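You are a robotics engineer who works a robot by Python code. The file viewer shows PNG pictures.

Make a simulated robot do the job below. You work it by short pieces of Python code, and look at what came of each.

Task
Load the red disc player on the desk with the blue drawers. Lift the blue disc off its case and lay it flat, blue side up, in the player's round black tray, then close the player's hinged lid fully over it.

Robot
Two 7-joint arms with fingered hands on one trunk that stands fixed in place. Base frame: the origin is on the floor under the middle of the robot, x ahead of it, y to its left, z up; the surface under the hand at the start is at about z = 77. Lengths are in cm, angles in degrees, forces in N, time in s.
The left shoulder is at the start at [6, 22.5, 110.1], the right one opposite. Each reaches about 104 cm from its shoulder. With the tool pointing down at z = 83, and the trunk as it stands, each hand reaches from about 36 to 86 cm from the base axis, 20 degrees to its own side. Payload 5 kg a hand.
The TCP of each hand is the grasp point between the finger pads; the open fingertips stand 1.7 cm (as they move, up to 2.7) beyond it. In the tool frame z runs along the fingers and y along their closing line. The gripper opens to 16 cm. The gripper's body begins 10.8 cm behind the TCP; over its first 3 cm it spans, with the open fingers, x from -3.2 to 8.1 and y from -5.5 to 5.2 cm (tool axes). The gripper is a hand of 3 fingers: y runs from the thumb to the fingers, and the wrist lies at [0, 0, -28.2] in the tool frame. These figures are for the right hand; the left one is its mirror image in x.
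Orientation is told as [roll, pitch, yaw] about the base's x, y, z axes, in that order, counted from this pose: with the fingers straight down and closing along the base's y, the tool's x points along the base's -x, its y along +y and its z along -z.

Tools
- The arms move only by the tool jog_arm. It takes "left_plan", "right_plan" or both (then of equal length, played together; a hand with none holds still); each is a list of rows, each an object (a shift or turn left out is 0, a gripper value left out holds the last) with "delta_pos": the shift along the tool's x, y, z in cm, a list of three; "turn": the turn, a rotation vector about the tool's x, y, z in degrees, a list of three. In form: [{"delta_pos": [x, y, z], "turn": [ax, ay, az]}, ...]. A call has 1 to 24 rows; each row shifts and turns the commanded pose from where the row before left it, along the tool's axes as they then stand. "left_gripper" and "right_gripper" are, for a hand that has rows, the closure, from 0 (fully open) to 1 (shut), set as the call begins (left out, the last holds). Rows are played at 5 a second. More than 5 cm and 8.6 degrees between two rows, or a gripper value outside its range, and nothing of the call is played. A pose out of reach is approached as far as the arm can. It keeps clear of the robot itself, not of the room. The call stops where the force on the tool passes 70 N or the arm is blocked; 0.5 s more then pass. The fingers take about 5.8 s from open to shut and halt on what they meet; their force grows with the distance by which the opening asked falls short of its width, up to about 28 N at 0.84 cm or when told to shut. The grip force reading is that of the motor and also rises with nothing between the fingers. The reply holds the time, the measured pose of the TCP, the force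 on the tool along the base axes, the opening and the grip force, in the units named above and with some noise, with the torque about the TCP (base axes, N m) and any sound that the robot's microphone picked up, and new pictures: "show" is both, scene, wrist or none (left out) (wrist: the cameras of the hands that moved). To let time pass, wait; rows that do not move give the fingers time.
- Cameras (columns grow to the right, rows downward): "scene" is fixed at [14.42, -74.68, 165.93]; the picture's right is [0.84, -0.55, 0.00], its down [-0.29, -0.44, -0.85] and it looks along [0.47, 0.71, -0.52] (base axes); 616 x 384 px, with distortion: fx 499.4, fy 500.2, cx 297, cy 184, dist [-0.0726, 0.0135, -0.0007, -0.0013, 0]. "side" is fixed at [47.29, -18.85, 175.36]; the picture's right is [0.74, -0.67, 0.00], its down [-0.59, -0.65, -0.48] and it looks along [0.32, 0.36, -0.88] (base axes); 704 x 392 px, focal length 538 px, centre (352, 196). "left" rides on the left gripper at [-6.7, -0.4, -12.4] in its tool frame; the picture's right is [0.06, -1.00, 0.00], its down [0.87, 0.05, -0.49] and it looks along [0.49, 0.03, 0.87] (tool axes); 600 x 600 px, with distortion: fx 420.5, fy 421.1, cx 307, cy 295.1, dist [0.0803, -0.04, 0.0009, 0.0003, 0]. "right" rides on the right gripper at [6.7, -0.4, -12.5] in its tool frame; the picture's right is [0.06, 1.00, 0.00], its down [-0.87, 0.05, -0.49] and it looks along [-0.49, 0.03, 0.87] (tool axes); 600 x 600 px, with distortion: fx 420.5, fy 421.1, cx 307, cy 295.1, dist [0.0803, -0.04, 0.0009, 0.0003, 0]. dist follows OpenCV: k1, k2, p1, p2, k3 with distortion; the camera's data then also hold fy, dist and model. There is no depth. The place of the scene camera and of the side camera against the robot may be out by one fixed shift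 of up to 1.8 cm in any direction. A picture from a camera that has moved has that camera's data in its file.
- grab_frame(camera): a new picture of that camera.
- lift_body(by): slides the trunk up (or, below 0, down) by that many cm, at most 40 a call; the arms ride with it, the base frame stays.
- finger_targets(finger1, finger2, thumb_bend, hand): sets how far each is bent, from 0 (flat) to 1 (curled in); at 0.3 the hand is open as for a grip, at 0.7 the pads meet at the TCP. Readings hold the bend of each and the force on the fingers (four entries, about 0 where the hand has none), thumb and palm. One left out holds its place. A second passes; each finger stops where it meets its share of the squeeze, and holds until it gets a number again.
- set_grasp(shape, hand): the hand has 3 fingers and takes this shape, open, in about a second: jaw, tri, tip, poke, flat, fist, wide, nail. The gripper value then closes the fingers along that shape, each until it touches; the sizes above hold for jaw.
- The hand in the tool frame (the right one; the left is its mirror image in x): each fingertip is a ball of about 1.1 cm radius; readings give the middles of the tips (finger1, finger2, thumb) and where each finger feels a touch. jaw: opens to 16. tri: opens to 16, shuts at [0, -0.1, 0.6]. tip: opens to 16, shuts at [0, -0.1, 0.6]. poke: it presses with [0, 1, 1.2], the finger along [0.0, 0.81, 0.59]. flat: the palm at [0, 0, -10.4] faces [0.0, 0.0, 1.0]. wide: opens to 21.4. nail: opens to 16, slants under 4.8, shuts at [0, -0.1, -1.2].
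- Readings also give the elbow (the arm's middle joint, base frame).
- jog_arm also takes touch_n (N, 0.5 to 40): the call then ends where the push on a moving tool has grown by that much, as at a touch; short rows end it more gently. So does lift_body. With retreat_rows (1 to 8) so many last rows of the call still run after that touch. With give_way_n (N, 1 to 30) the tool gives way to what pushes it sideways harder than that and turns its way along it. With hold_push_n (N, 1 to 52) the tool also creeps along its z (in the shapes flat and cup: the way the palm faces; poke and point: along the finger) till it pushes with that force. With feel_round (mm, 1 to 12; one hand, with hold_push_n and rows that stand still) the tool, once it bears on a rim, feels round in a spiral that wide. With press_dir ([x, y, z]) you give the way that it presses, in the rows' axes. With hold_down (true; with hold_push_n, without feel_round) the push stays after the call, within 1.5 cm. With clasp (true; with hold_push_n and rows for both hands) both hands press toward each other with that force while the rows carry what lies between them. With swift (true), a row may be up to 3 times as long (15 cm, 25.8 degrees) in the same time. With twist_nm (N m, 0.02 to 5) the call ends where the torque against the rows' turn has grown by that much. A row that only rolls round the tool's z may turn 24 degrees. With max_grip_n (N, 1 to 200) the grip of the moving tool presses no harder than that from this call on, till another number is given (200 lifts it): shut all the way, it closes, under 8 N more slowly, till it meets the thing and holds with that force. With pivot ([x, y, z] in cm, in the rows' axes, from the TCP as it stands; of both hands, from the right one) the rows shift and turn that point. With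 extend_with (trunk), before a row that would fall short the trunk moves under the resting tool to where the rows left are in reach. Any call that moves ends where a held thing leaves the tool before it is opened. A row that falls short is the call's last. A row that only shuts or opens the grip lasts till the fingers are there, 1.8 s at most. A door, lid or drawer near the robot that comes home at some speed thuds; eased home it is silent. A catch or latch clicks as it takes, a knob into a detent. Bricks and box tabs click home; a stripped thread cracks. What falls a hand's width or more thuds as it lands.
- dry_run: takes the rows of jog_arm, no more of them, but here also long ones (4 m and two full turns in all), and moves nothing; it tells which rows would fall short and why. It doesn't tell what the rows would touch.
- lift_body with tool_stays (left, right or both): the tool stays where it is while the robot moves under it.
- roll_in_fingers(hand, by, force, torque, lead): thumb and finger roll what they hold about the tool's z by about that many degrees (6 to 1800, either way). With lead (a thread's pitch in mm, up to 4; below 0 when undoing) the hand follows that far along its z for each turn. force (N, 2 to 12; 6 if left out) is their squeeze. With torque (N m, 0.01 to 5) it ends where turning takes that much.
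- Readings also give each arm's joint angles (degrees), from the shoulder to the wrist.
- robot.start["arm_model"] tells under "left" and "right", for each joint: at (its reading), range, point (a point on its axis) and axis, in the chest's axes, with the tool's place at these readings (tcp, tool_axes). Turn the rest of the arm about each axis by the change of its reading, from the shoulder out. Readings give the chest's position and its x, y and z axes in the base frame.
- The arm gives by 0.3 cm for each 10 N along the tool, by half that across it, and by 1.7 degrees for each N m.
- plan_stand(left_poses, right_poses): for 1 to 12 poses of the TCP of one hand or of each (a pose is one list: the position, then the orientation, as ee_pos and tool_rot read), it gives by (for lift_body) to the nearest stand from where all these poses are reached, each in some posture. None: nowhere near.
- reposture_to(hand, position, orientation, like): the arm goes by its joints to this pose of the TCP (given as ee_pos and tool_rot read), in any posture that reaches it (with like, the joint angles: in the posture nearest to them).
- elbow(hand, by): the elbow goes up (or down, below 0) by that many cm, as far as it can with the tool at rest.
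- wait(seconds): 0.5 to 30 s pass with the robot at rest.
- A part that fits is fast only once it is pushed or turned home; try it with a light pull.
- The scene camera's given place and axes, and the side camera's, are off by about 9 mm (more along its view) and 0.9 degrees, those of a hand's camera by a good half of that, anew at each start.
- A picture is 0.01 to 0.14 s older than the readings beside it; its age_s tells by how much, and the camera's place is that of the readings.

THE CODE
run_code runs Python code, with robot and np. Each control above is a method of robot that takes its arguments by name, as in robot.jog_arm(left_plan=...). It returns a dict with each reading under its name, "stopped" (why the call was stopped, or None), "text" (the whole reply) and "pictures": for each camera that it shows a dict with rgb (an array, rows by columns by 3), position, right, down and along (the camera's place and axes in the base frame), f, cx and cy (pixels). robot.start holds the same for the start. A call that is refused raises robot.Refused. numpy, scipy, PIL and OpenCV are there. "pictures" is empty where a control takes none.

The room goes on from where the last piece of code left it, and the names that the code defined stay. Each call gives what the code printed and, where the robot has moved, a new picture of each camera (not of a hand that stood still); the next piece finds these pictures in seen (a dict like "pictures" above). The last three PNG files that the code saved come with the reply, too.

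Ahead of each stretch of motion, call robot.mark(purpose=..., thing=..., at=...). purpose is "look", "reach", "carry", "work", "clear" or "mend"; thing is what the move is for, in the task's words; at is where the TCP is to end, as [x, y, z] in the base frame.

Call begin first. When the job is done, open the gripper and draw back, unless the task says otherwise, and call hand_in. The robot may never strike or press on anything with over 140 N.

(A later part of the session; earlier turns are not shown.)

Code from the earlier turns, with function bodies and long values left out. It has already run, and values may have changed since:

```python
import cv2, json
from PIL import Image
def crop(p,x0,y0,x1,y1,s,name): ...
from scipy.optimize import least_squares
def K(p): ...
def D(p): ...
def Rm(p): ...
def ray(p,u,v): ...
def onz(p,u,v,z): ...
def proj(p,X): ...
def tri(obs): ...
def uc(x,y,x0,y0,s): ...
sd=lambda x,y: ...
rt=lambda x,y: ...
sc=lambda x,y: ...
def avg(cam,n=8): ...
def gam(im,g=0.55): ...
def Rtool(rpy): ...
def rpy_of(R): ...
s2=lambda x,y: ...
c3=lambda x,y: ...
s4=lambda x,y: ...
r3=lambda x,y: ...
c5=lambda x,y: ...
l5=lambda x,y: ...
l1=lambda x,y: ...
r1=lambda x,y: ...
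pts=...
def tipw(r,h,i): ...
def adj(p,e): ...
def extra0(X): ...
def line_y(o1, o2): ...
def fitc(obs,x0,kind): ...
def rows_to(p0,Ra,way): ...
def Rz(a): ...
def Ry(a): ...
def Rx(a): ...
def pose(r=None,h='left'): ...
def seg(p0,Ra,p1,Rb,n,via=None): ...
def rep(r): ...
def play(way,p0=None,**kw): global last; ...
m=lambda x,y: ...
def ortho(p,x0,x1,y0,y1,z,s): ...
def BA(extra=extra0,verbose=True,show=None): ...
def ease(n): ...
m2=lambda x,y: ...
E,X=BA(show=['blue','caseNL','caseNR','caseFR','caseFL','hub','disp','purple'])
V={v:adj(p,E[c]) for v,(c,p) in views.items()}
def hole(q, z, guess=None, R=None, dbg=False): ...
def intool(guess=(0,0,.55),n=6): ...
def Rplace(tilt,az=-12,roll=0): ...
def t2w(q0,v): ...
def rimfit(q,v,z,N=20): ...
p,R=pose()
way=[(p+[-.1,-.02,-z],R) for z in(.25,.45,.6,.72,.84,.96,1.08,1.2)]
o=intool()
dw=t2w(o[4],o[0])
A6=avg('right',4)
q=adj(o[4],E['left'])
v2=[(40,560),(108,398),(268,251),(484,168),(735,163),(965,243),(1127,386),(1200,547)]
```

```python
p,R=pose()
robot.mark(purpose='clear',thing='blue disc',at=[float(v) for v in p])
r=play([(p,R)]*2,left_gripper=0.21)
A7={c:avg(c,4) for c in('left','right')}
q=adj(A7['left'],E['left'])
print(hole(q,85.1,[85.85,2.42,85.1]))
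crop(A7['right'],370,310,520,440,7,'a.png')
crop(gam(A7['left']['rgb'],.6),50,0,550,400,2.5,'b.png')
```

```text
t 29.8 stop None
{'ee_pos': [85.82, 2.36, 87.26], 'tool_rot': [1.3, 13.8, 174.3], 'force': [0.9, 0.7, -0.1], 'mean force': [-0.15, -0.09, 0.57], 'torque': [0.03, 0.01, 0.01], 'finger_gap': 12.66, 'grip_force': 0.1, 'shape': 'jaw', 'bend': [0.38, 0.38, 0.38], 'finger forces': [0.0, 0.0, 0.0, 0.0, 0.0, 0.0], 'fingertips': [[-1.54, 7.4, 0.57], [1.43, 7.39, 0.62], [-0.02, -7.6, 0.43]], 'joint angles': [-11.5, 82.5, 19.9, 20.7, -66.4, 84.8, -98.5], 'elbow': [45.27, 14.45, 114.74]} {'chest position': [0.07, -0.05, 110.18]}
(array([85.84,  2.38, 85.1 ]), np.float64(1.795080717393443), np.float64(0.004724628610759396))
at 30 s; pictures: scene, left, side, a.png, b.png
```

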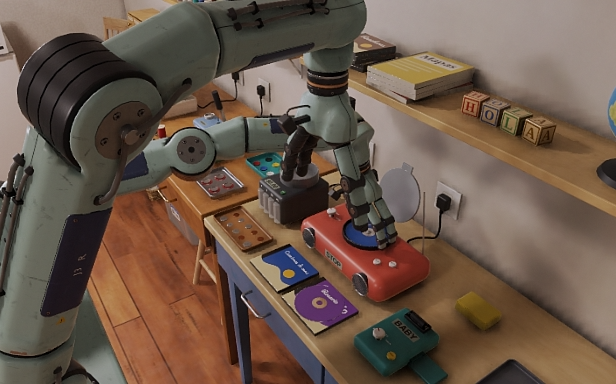

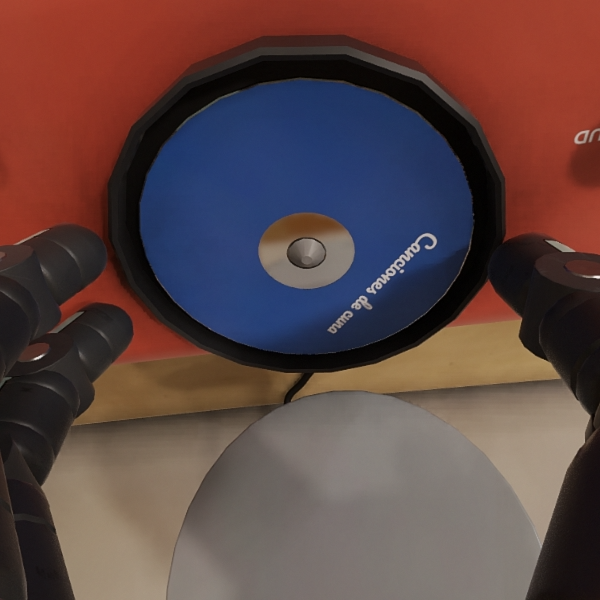

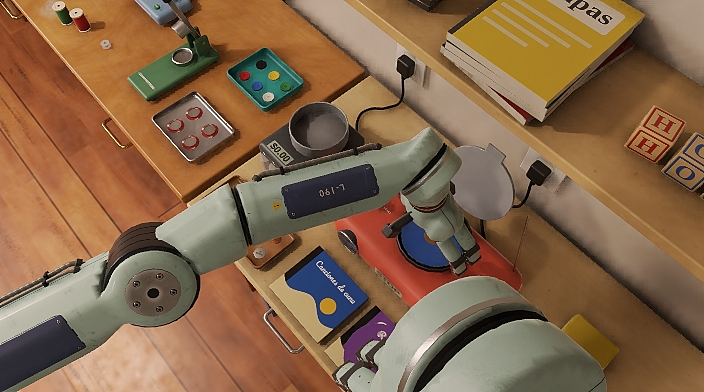

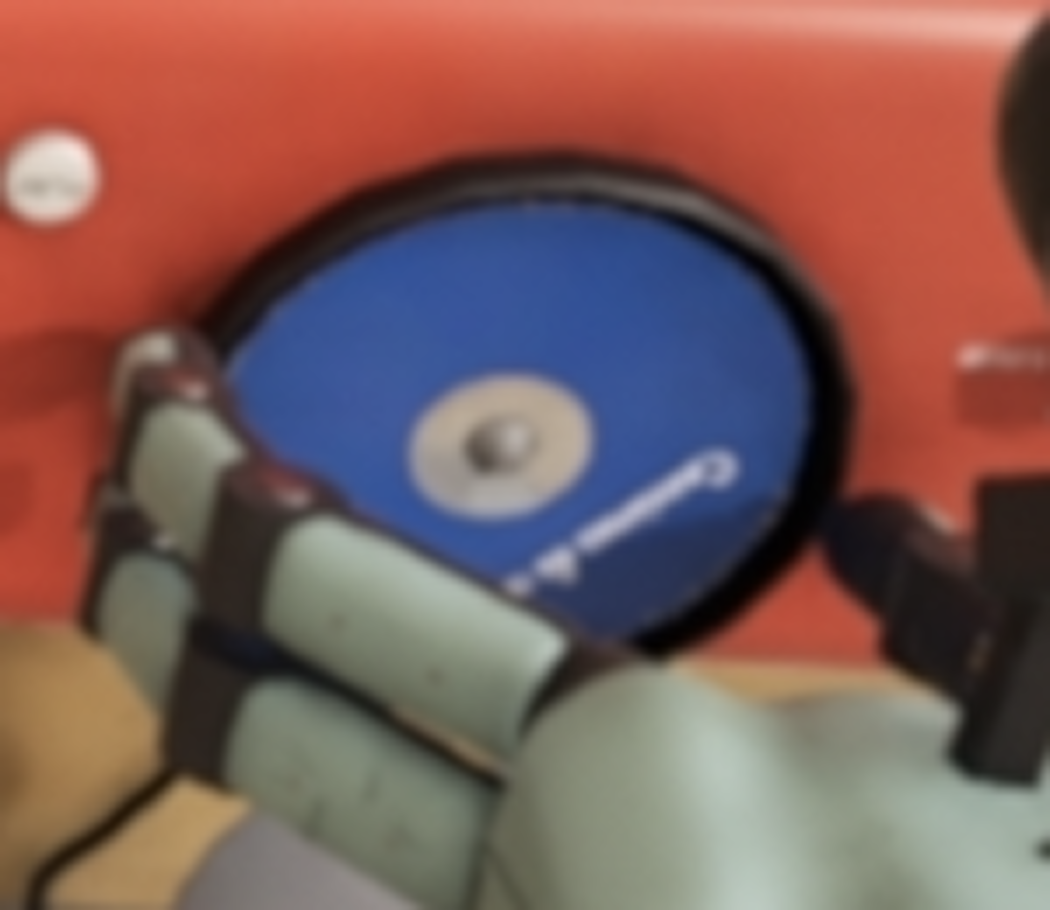

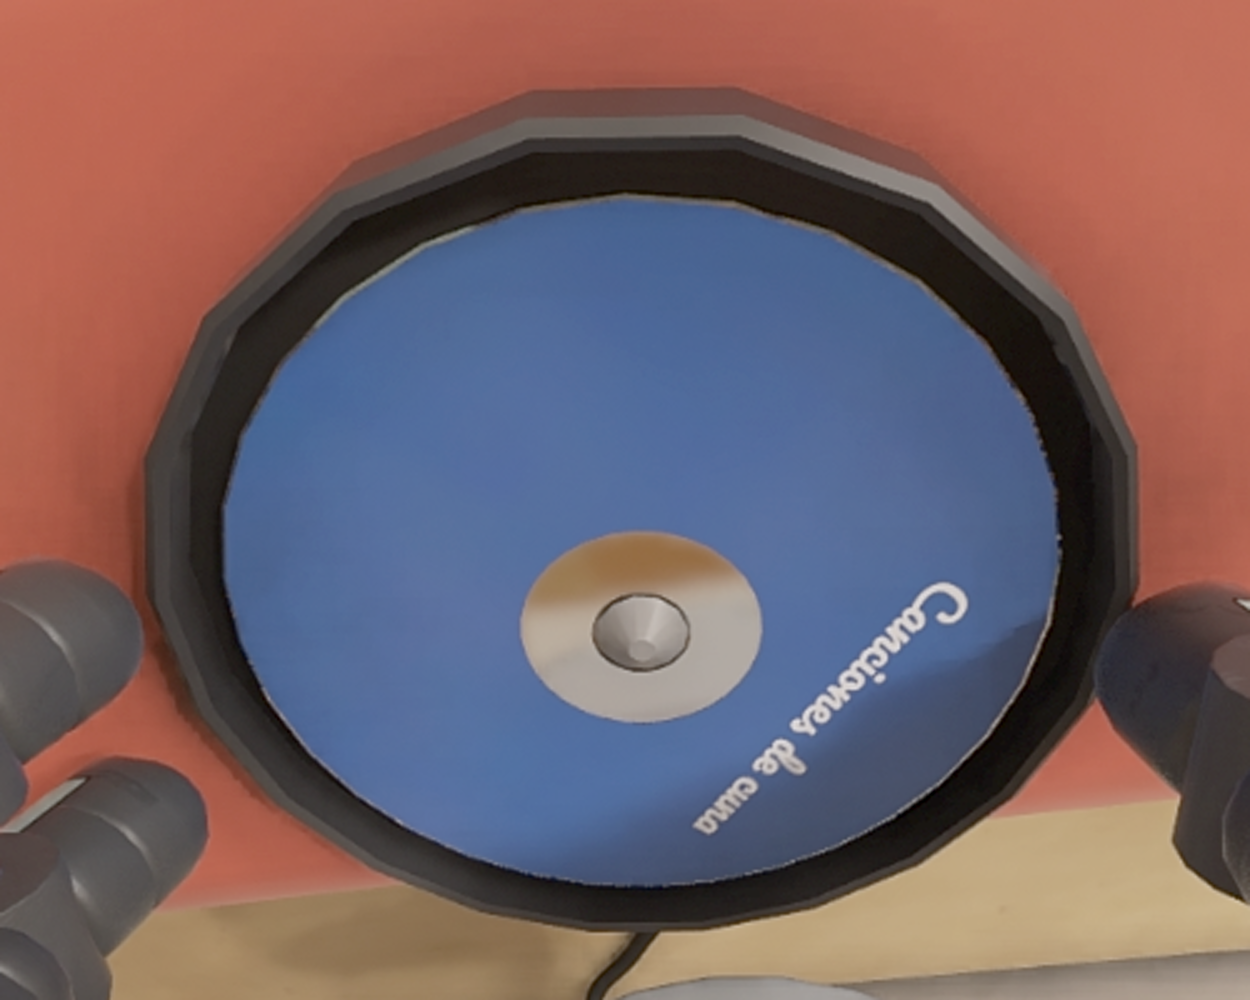

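```python
rimp=[(630,194),(223,510),(640,887),(1060,550),(340,298),(920,275),(380,815),(900,815)]
c0=hole(q,85.1,[85.85,2.42,85.1])[0]
def f(x):
    n=np.array([x[3],x[4],1]);r=[]
    for a,b in rimp:
        oo,d=ray(q,*uc(a,b,50,0,2.5)); r.append(np.linalg.norm(oo+d*((x[:3]-oo)@n)/(d@n)-x[:3])-5.97)
    return r+list((proj(q,x[:3])-proj(q,c0))[0]*.1)
s=least_squares(f,[*c0,0,0]);print('disc',s.x[:3],'tilt',np.degrees(s.x[3:]))
shelf=line_y(s2(1100,321),c3(1000,458));print('shelf',shelf,X['tabL'],X['tabR'])
def Rl(Pd): return Ry(-Pd)@Rtool([0,0,-90])
H=np.array([93.42,2.42,85.8]); LT=16.3
uu=lambda a:np.array([-np.cos(np.radians(a)),0,np.sin(np.radians(a))]); nn=lambda a:np.array([np.sin(np.radians(a)),0,np.cos(np.radians(a))])
def lidpose(a,Pd,g,s=.9,off=0):
    R=Rl(Pd);b=Pd+a-90
    if b>=0: F=H+LT*uu(a)+.15*nn(a)+(1.06+off)*R[:,1]+s*R[:,2]
    else: F=H+(LT-s+1.06*np.radians(b))*uu(a)+(1.21+off)*nn(a)
    return F-(g/2+1.12)*R[:,1]-.65*R[:,2],R
ph,Rh=lidpose(104.6,47,4.8,off=.8)
pre=ph-2.5*Rh[:,2]; print(ph,pre)
p,R=pose()
way=seg(p,R,pre,Rh,16,via=[[84.5,2.6,96],[86,2.5,103]])
for i,(w,Rw) in enumerate(way):
    g=max(4.8,12.66-2.5*.2*(i+1))
    tips=[w+Rw@np.array(t) for t in([-1.5,g/2+1.1,.65],[1.5,g/2+1.1,.65],[0,-g/2-1.2,.55])]
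    body=[w+Rw@np.array([x,y,z]) for x in(-8,6) for y in(-5.5,5.5) for z in np.arange(-33,-10,1.)]
    cl=min(np.hypot(max(shelf[0]-b[0],0),max(shelf[1]-b[2],0)) for b in body)
    print(i,w,'lid %.1f'%(min(-(t-H)@nn(104.6) for t in tips)-1.2),'low %.1f'%(min(t[2] for t in tips)-1.2),'shelf %.1f'%cl)
print(robot.dry_run(left_plan=rows_to(p,R,way+[(ph,Rh),lidpose(104.6,47,4.8),lidpose(70,45,2),lidpose(30,45,1.5),lidpose(8,45,1.5),lidpose(0,10,2)]))['text'])
```

```text
disc [85.78  2.4  85.18] tilt [-0.59  0.18]
shelf [ 88.82 119.43] [ 97.58   4.09 101.56] [ 97.51   0.75 101.57]
[ 96.72   2.42 100.15] [ 94.9    2.42 101.86]
0 [85.75  2.37 87.71] lid 5.7 low 85.7 shelf 4.3
1 [85.61  2.4  88.81] lid 5.7 low 86.6 shelf 5.2
2 [85.46  2.44 90.49] lid 5.8 low 87.9 shelf 5.3
3 [85.4   2.47 92.28] lid 5.8 low 89.3 shelf 5.3
4 [85.47  2.49 93.97] lid 5.7 low 90.7 shelf 5.3
5 [85.67  2.5  95.54] lid 5.6 low 91.9 shelf 5.2
6 [86.02  2.51 96.98] lid 5.4 low 93.1 shelf 5.0
7 [86.53  2.51 98.26] lid 5.1 low 94.1 shelf 4.7
8 [87.21  2.51 99.39] lid 4.7 low 95.1 shelf 4.4
9 [ 88.07   2.5  100.33] lid 4.2 low 95.9 shelf 4.1
10 [ 89.12   2.48 101.08] lid 3.5 low 96.6 shelf 3.8
11 [ 90.38   2.47 101.61] lid 2.6 low 97.1 shelf 3.5
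12 [ 91.86   2.45 101.91] lid 1.5 low 97.4 shelf 3.3
13 [ 93.38   2.43 101.98] lid 0.3 low 97.5 shelf 3.2
14 [ 94.44   2.42 101.91] lid -0.5 low 97.6 shelf 3.2
15 [ 94.9    2.42 101.86] lid -0.8 low 97.6 shelf 3.2
every row is in reach
left fingertips at the last pose, as now bent (base frame): [[84.6, 1.0, 88.1], [84.6, 4.0, 88.1], [69.8, 2.4, 85.6]]
at 30 s; pictures: scene, side
```

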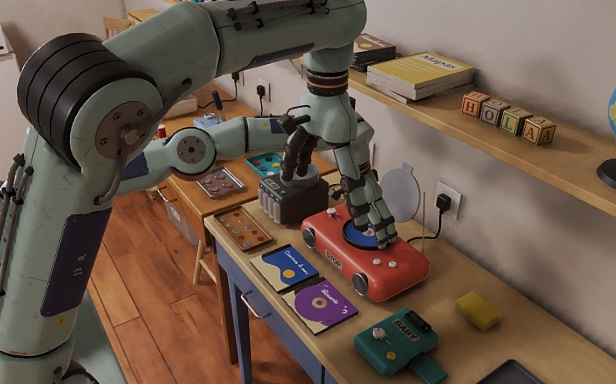

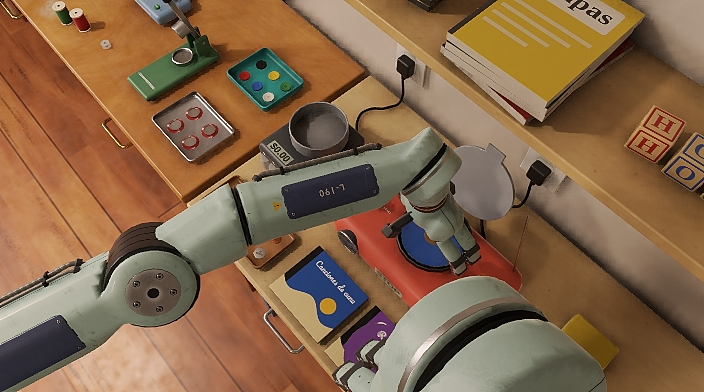

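```python
robot.mark(purpose='reach',thing="player's hinged lid",at=[float(v) for v in lidpose(104.6,47,4.8)[0]])
r=play(way,left_gripper=0.70)
A8={c:avg(c,4) for c in('left','right','scene')}
q=adj(A8['left'],E['left'])
im=cv2.resize(gam(A8['left']['rgb'],.8),None,fx=2,fy=2,interpolation=cv2.INTER_CUBIC)
for uv in proj(q,[X['tabL'],X['tabR']]+[H+7.55*uu(104.6)+7.15*(np.cos(t)*uu(104.6)+np.sin(t)*np.array([0,1,0])) for t in np.linspace(0,6.28,25)]): cv2.circle(im,tuple(int(v) for v in (uv+.5)*2),3,(0,255,0),-1)
Image.fromarray(im).save('a.png')
crop(A8['scene'],310,60,480,260,5,'b.png')
```

```text
t 33.4 stop None
{'ee_pos': [94.86, 2.77, 102.14], 'tool_rot': [47.1, -0.3, -90.3], 'force': [0.2, 0.2, -0.3], 'torque': [-0.01, -0.01, 0.01], 'finger_gap': 4.79, 'grip_force': 0.1, 'shape': 'jaw', 'bend': [0.58, 0.58, 0.58], 'finger forces': [0.0, 0.0, 0.0, 0.1, 0.1, 0.0], 'fingertips': [[-1.46, 3.5, 0.59], [1.5, 3.46, 0.64], [0.0, -3.61, 0.5]], 'joint angles': [-17.0, 63.8, 2.9, 49.4, -66.1, 40.8, 35.9], 'elbow': [42.24, 16.69, 127.33]} {'chest position': [0.08, -0.03, 110.1]}
at 33 s; pictures: scene, left, side, a.png, b.png
```

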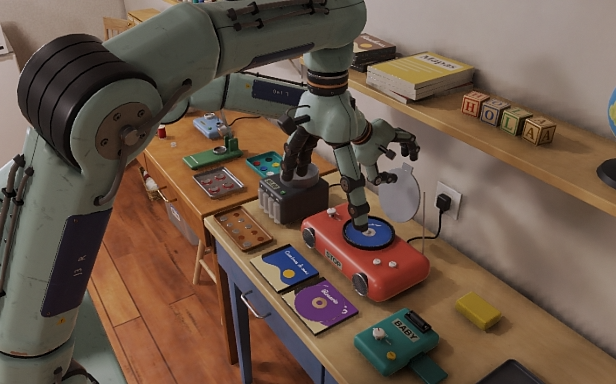

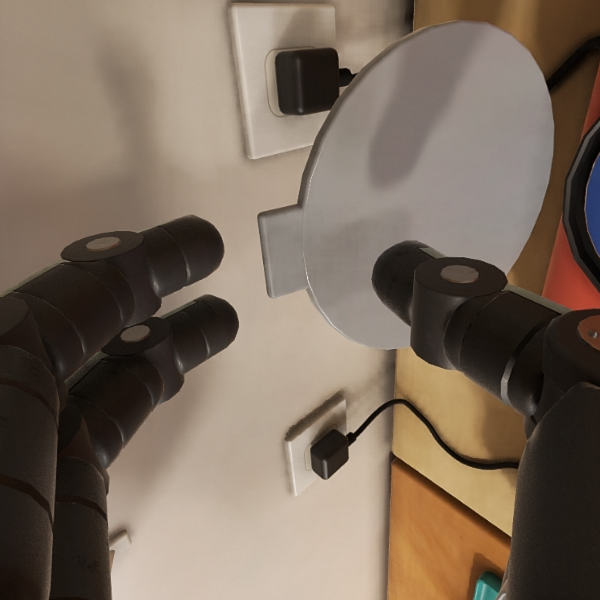

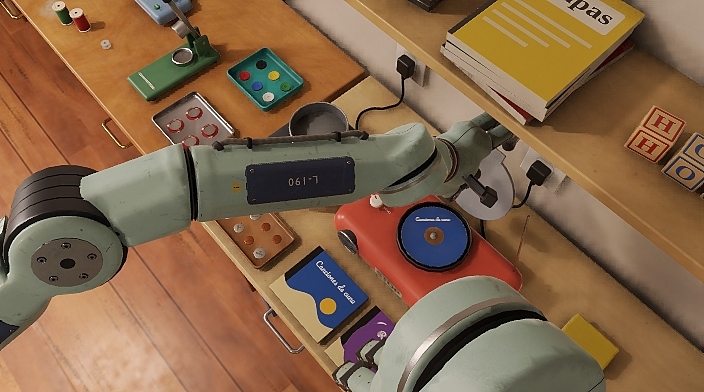

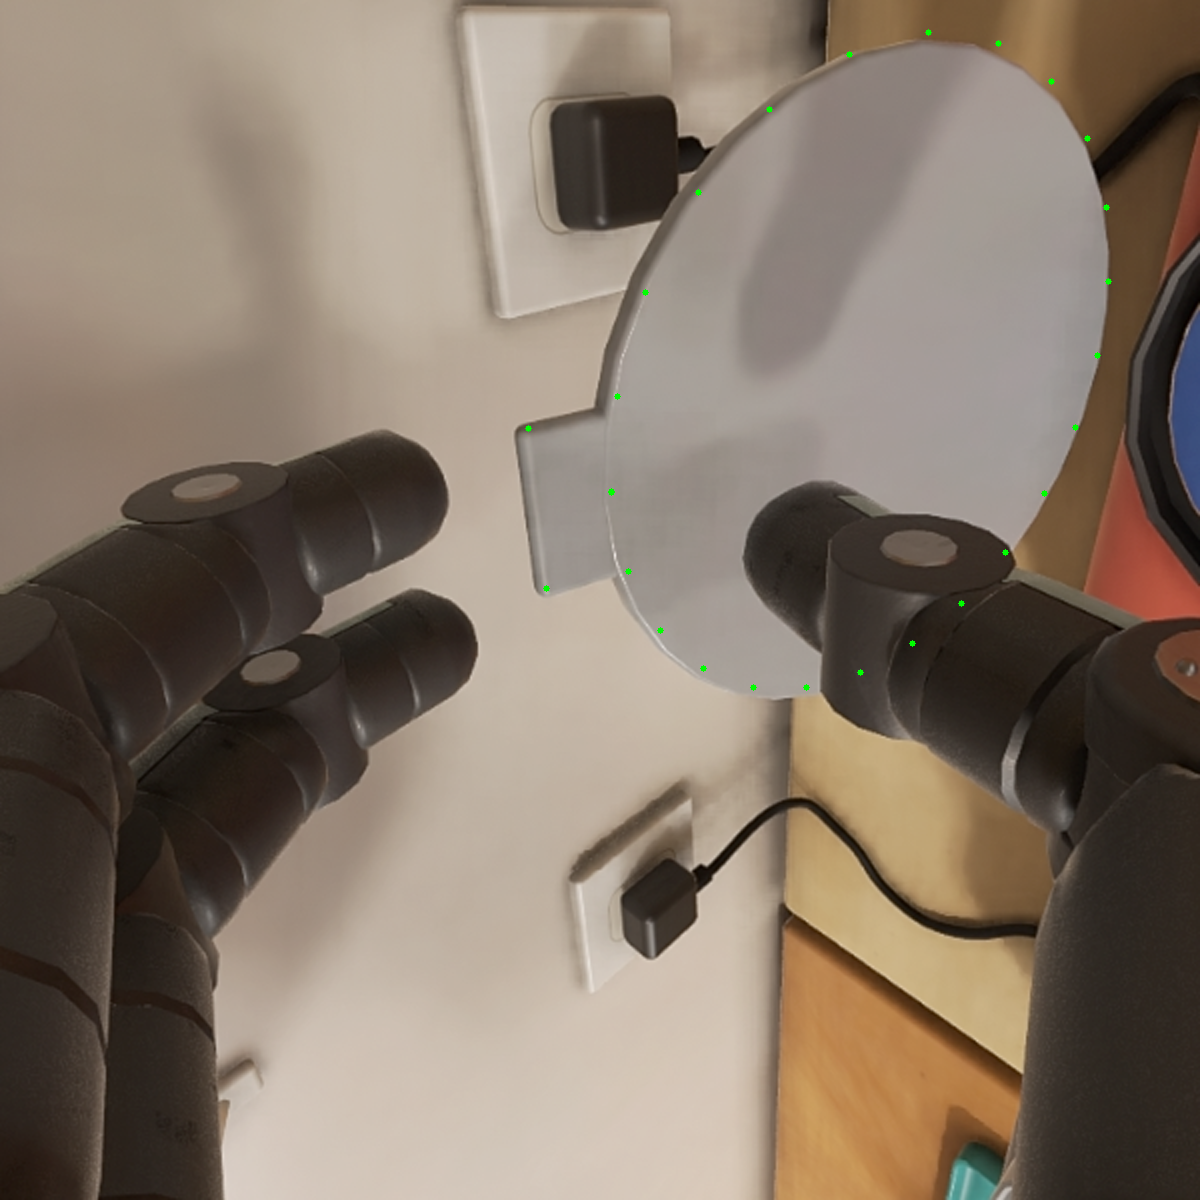

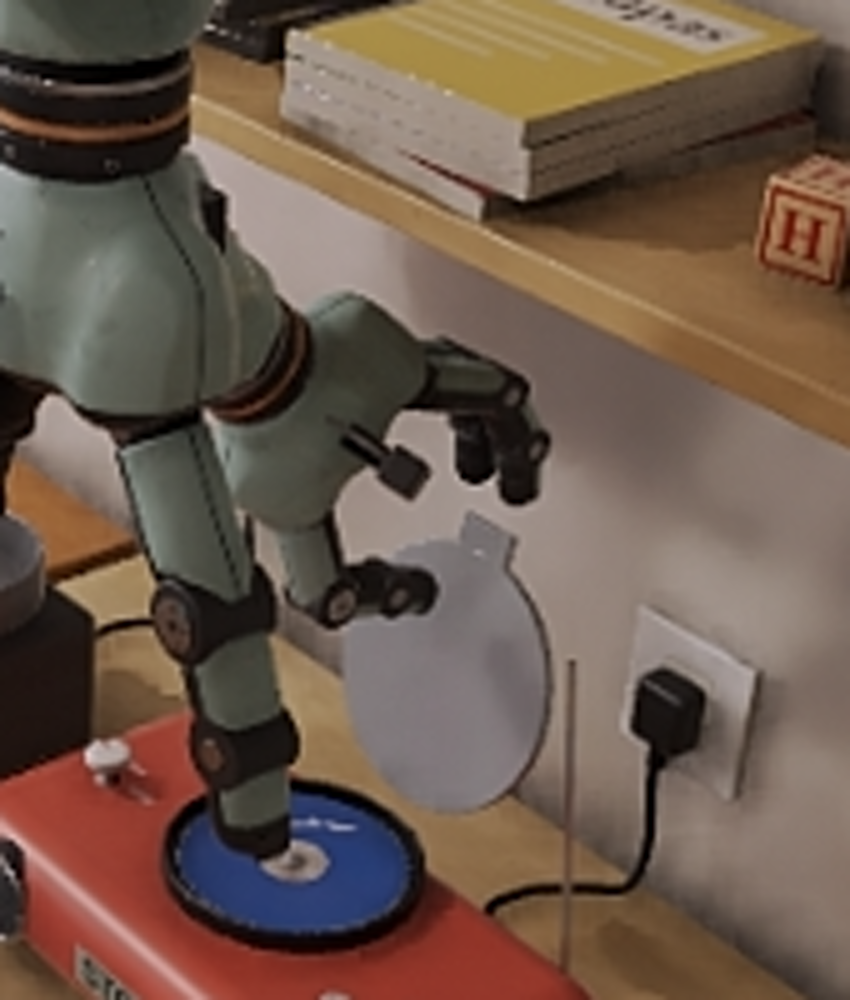

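```python
qt=o[3]
def onx(uv,x):
    oo,d=ray(qt,*uv); return oo+d*(x-oo[0])/d[0]
for w in(1.1,1.25,1.4):
    print(w,onx(uc(207,487,0,0,2),-1.5-w),onx(uc(272,665,0,0,2),1.5-w),onx(uc(920,549,0,0,2),-w-.15),onx(uc(1187,668,0,0,2),-w-.3))
print(tri([(q,*uc(516,426,0,0,2))]+[(V[v],*uv) for v,uv in pts['tabR']]),tri([(q,*uc(538,597,0,0,2))]+[(V[v],*uv) for v,uv in pts['tabL']]))
p,R=pose();print(R.T@(X['tabR']-p),R.T@(X['tabL']-p))
```

```text
1.1 [-2.6   5.33 -1.21] [ 0.4   5.24 -1.22] [-1.25 -4.48 -1.79] [-1.4  -6.1  -4.99]
1.25 [-2.75  5.12 -1.59] [ 0.25  5.12 -1.45] [-1.4  -4.37 -2.07] [-1.55 -5.95 -5.19]
1.4 [-2.9   4.92 -1.98] [ 0.1   5.   -1.67] [-1.55 -4.26 -2.35] [-1.7  -5.8  -5.39]
(array([ 97.42,   0.68, 101.73]), array([0.13, 0.05, 0.09, 0.02])) (array([ 97.56,   4.1 , 101.63]), array([0.18, 0.02, 0.06, 0.1 ]))
[-2.    1.39  2.34] [1.34 1.43 2.37]
at 33 s; pictures: none, as the robot has not moved
```

```python
LT=16.4
def Fpose(a,Pd,g,nF,s):
    R=Rl(Pd); F=H+(LT-s)*uu(a)+nF*nn(a)
    return F-(g/2+1.08)*R[:,1]-.65*R[:,2],R
p,R=pose()
pe,Re=Fpose(104.5,47,5.3,1.75,.4); pv,_=Fpose(104.5,47,5.3,2.0,-2.3)
r=play(seg(p,R,pe,Re,6,via=[pv]),left_gripper=0.67,touch_n=3)
if r['stopped'] is None:
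    robot.mark(purpose='work',thing="player's hinged lid",at=[77.5,2.4,87.3])
    way=[Fpose(104.5-27*e,47,5.3,1.75-.5*e,.4+.6*e) for e in ease(8)]
    r=play(way,p0=(pe,Re),touch_n=6)
def lidview(a):
    B={c:avg(c,3) for c in('left','scene')}
    q=adj(B['left'],E['left'])
    L=[H+LT*uu(a)+[0,y,0] for y in(-1.7,1.7)]+[H+7.55*uu(a)+7.15*(np.cos(t)*uu(a)+np.sin(t)*np.array([0,1,0])) for t in np.linspace(0,6.28,25)]
    im=cv2.resize(gam(B['left']['rgb'],.8),None,fx=1.5,fy=1.5,interpolation=cv2.INTER_CUBIC)
    for uv in proj(q,L): cv2.circle(im,tuple(int(v) for v in (uv+.5)*1.5),3,(0,255,0),-1)
    Image.fromarray(im).save('a.png')
    im=cv2.resize(gam(B['scene']['rgb'][130:290,300:450],.8),None,fx=6,fy=6,interpolation=cv2.INTER_CUBIC)
    for uv in proj(V['scene'],L): cv2.circle(im,tuple(int(v) for v in (uv-[300,130]+.5)*6),2,(0,255,0),-1)
    Image.fromarray(im).save('b.png'); return B
B=lidview(77.5)
```

```text
t 35.6 stop None
{'ee_pos': [96.11, 2.43, 98.4], 'tool_rot': [47.0, -0.2, -89.8], 'force': [-1.1, -0.3, 0.7], 'torque': [0.03, 0.01, 0.0], 'finger_gap': 5.19, 'grip_force': 0.1, 'shape': 'jaw', 'bend': [0.57, 0.57, 0.57], 'finger forces': [0.1, 0.0, 0.0, 0.0, 0.0, 0.0], 'fingertips': [[-1.53, 3.73, 0.62], [1.47, 3.76, 0.61], [0.04, -3.74, 0.47]], 'joint angles': [-16.4, 68.8, 2.3, 44.9, -65.8, 39.7, 36.3], 'elbow': [43.19, 15.78, 124.04]} {'chest position': [0.08, -0.05, 110.1]}
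t 39.2 stop None
{'ee_pos': [88.18, 2.24, 98.86], 'tool_rot': [47.0, -0.2, -89.8], 'force': [1.0, -0.3, 0.6], 'torque': [0.02, 0.01, 0.03], 'finger_gap': 5.25, 'grip_force': 0.1, 'shape': 'jaw', 'bend': [0.57, 0.57, 0.57], 'finger forces': [0.1, 0.0, 0.0, 0.0, 0.0, 0.0], 'fingertips': [[-1.53, 3.73, 0.62], [1.47, 3.76, 0.61], [0.04, -3.74, 0.47]], 'joint angles': [-23.7, 55.7, -7.7, 73.3, -75.9, 28.6, 63.8], 'elbow': [38.51, 16.19, 133.17]} {'chest position': [0.06, -0.05, 110.15]}
at 39 s; pictures: scene, left, side, a.png, b.png
```

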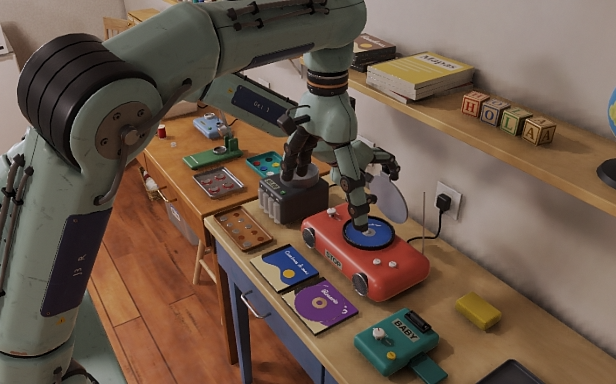

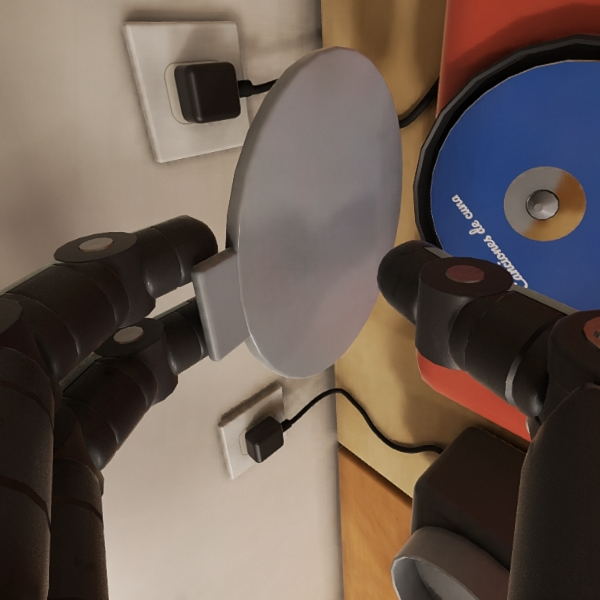

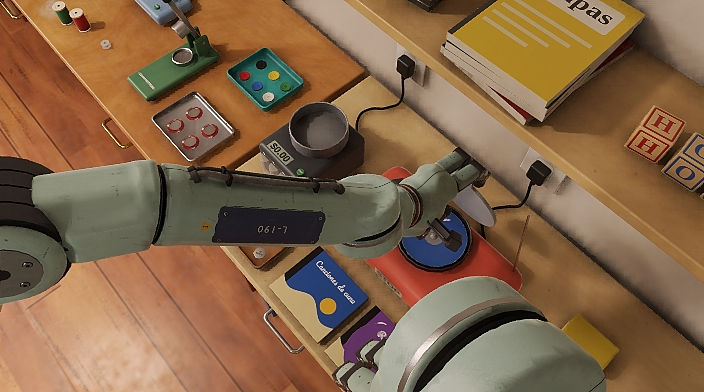

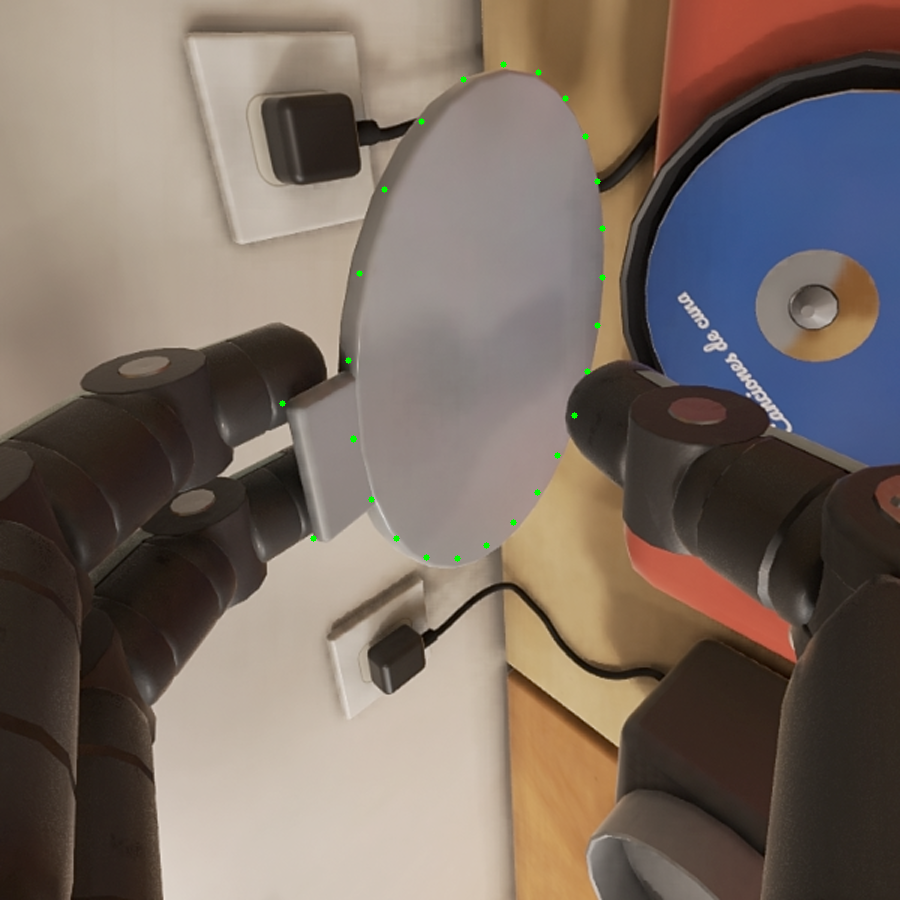

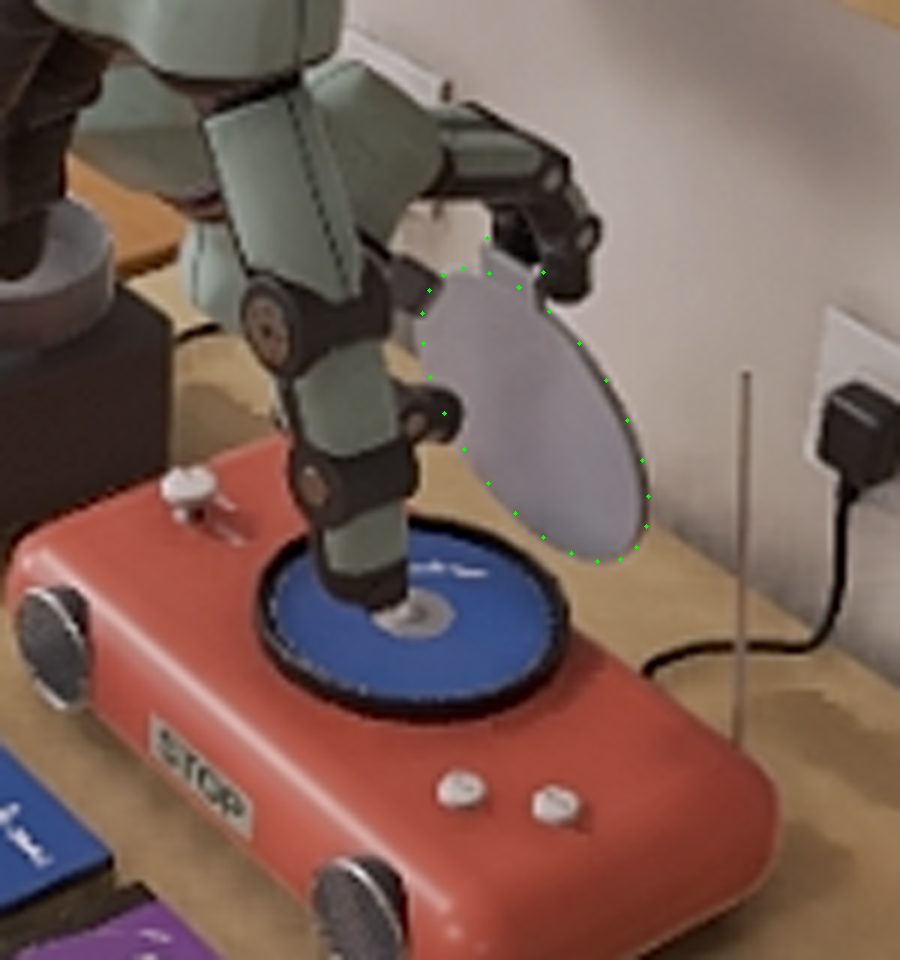

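```python
ps=way[-1]
n=11; es=ease(n)
way=[Fpose(77.5-50*e,47-15*e,max(3,5.3-2.5*.2*(i+1)),1.25+.1*e,1.0+1.2*e) for i,e in enumerate(es)]
way2=[Fpose(27.5-24.5*e,32-20*e,3,1.35,2.2+.5*e) for e in ease(7)]
print(robot.dry_run(left_plan=rows_to(*ps,way+way2))['text'])
r=play(way,p0=ps,left_gripper=0.812)
B=lidview(27.5)
```

```text
every row is in reach
left fingertips at the last pose, as now bent (base frame): [[80.8, 0.6, 88.1], [80.8, 3.6, 88.1], [73.4, 2.1, 86.6]]
t 41.7 stop None
{'ee_pos': [78.79, 2.2, 92.55], 'tool_rot': [32.0, -0.3, -89.4], 'force': [0.4, 1.3, 0.2], 'torque': [-0.01, 0.03, 0.0], 'finger_gap': 2.96, 'grip_force': 0.1, 'shape': 'jaw', 'bend': [0.63, 0.63, 0.63], 'finger forces': [0.0, 0.0, 0.0, 0.1, 0.0, 0.0], 'fingertips': [[-1.5, 2.68, 0.64], [1.52, 2.46, 0.58], [0.06, -2.66, 0.46]], 'joint angles': [-21.2, 52.3, -1.5, 83.2, -66.8, 36.7, 52.8], 'elbow': [37.84, 18.3, 134.6]} {'chest position': [0.07, -0.06, 110.15]}
at 42 s; pictures: scene, left, side, a.png, b.png
```

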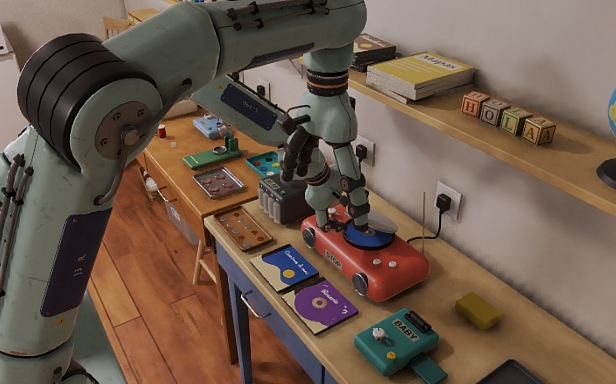

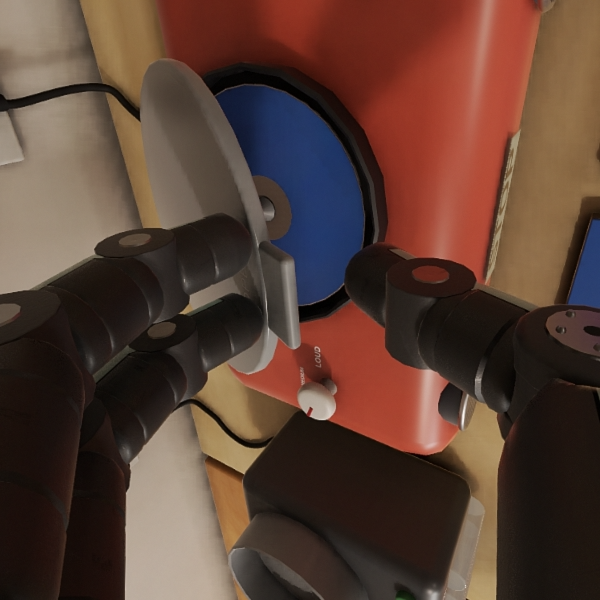

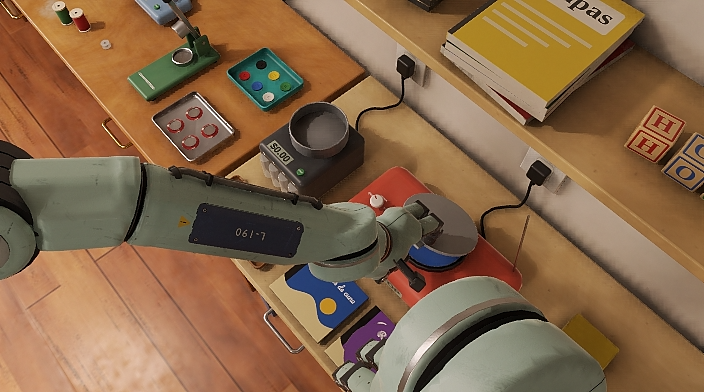

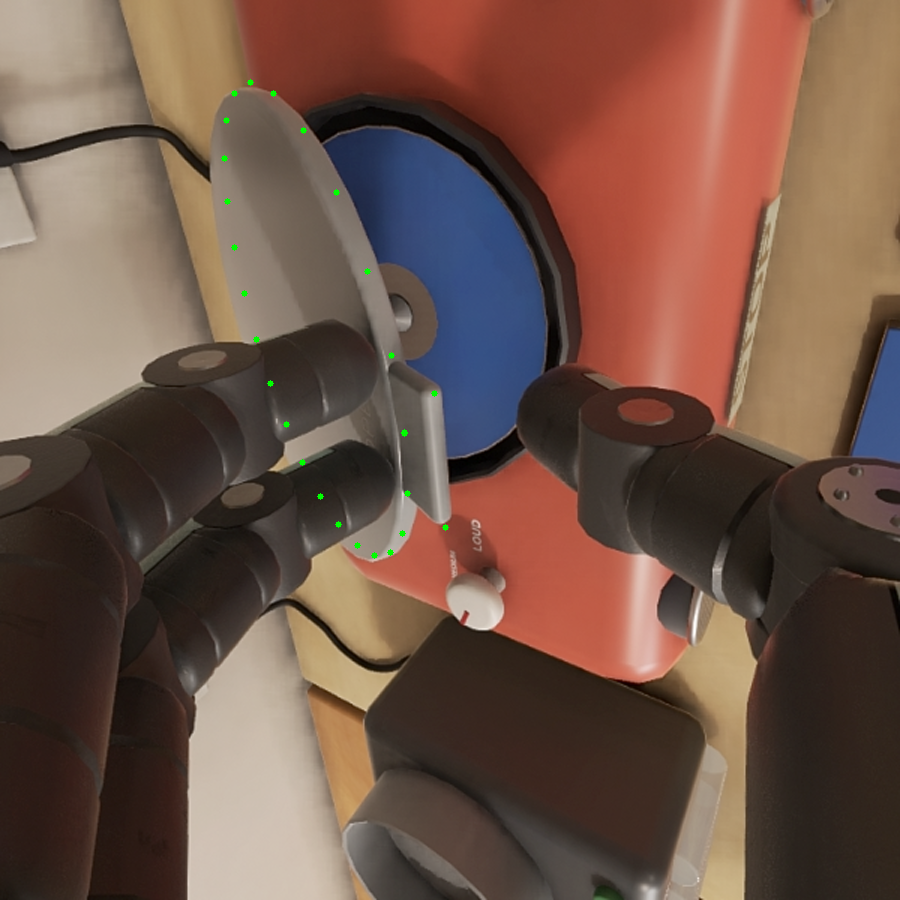

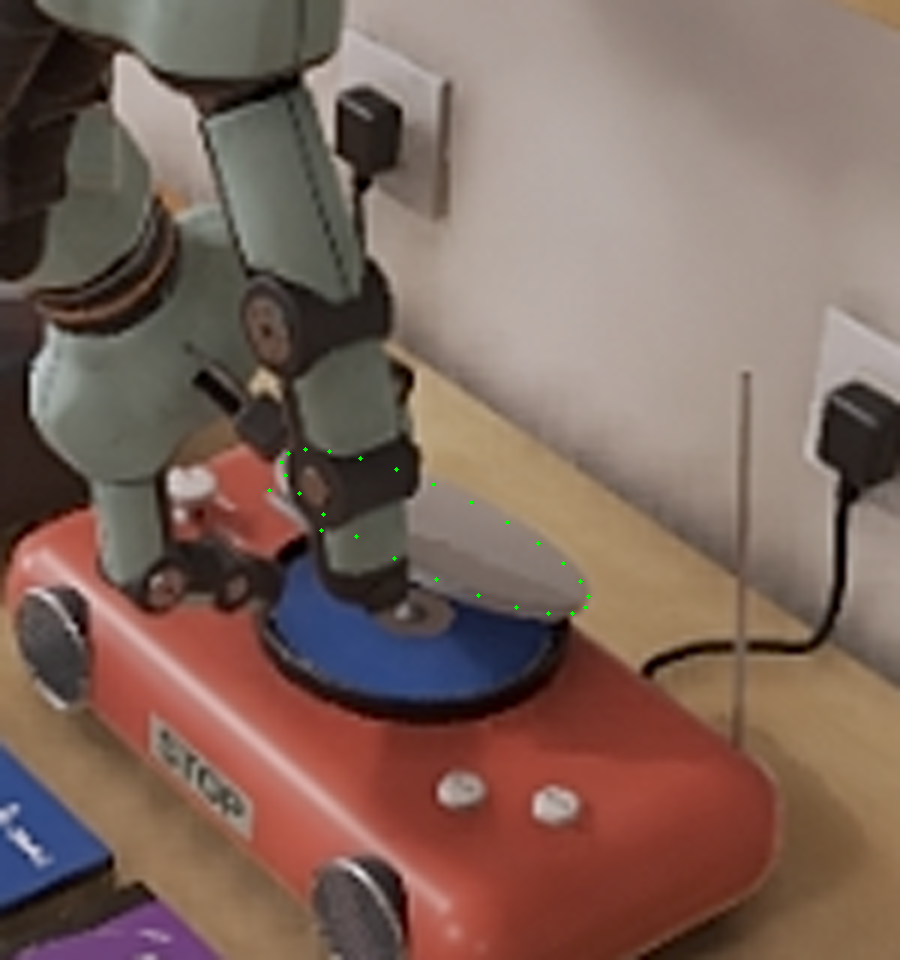

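```python
ps=way[-1]
way2=[Fpose(27.5-23*e,32-21*e,3,1.35,2.2+.8*e) for e in ease(7)]
way2=[(w+[0,.2*(i+1)/7,0],R) for i,(w,R) in enumerate(way2)]
r=play(way2,p0=ps)
ps=way2[-1]
r=play([(ps[0]-[0,0,z],ps[1]) for z in(.3,.55,.75,.9,1.05,1.2,1.35,1.5,1.65,1.8)],p0=ps,touch_n=6)
print([l for l in r['text'].split('\n') if not l.startswith(('left_','right_'))])
B=lidview(0)
```

```text
t 43.6 stop None
{'ee_pos': [77.28, 2.18, 88.16], 'tool_rot': [11.0, 0.0, -89.5], 'force': [0.3, 0.7, -0.2], 'torque': [-0.02, 0.03, 0.03], 'finger_gap': 2.96, 'grip_force': 0.1, 'shape': 'jaw', 'bend': [0.63, 0.63, 0.63], 'finger forces': [0.0, 0.1, 0.0, 0.1, 0.1, 0.0], 'fingertips': [[-1.55, 2.47, 0.55], [1.52, 2.46, 0.58], [0.06, -2.66, 0.46]], 'joint angles': [-14.0, 63.6, 8.0, 59.7, -54.2, 67.4, 17.2], 'elbow': [42.52, 18.3, 126.91]} {'chest position': [0.07, -0.04, 110.15]}
t 45.4 stop stopped in row 6 (left hand): the force on the tool changed by as much as was asked; the commanded pose now lies on the row's line, as far along as the tool got
{'ee_pos': [77.61, 2.23, 87.67], 'tool_rot': [11.2, 0.1, -89.5], 'force': [0.1, 1.1, 2.4], 'torque': [-0.01, -0.09, 0.04], 'finger_gap': 2.88, 'grip_force': 0.0, 'shape': 'jaw', 'bend': [0.62, 0.62, 0.63], 'finger forces': [1.0, 1.4, 0.0, 0.1, 0.0, 0.0], 'fingertips': [[-1.51, 2.6, 0.64], [1.49, 2.62, 0.7], [0.06, -2.66, 0.46]], 'touch': [[-1.65, 2.37, 1.91], [1.45, 2.43, 1.9], None], 'joint angles': [-13.8, 63.9, 7.8, 59.9, -54.2, 66.4, 17.7], 'elbow': [42.49, 18.35, 126.65]} {'chest position': [0.05, -0.04, 110.15]}
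['time: 45.4', "left joints allow a turn about the tool's z of: [190.0, -210.0]", 'trunk travel left (down, up): [-48.9, 10.1]', 'chest position: [0.05, -0.04, 110.15]', 'chest axes: [[1.0, 0.0, 0.0001], [0.0, 1.0, 0.0], [-0.0001, 0.0, 1.0]]', 'heard: thud', "stopped in row 6 (left hand): the force on the tool changed by as much as was asked; the commanded pose now lies on the row's line, as far along as the tool got"]
at 45 s; pictures: scene, left, side, a.png, b.png
```

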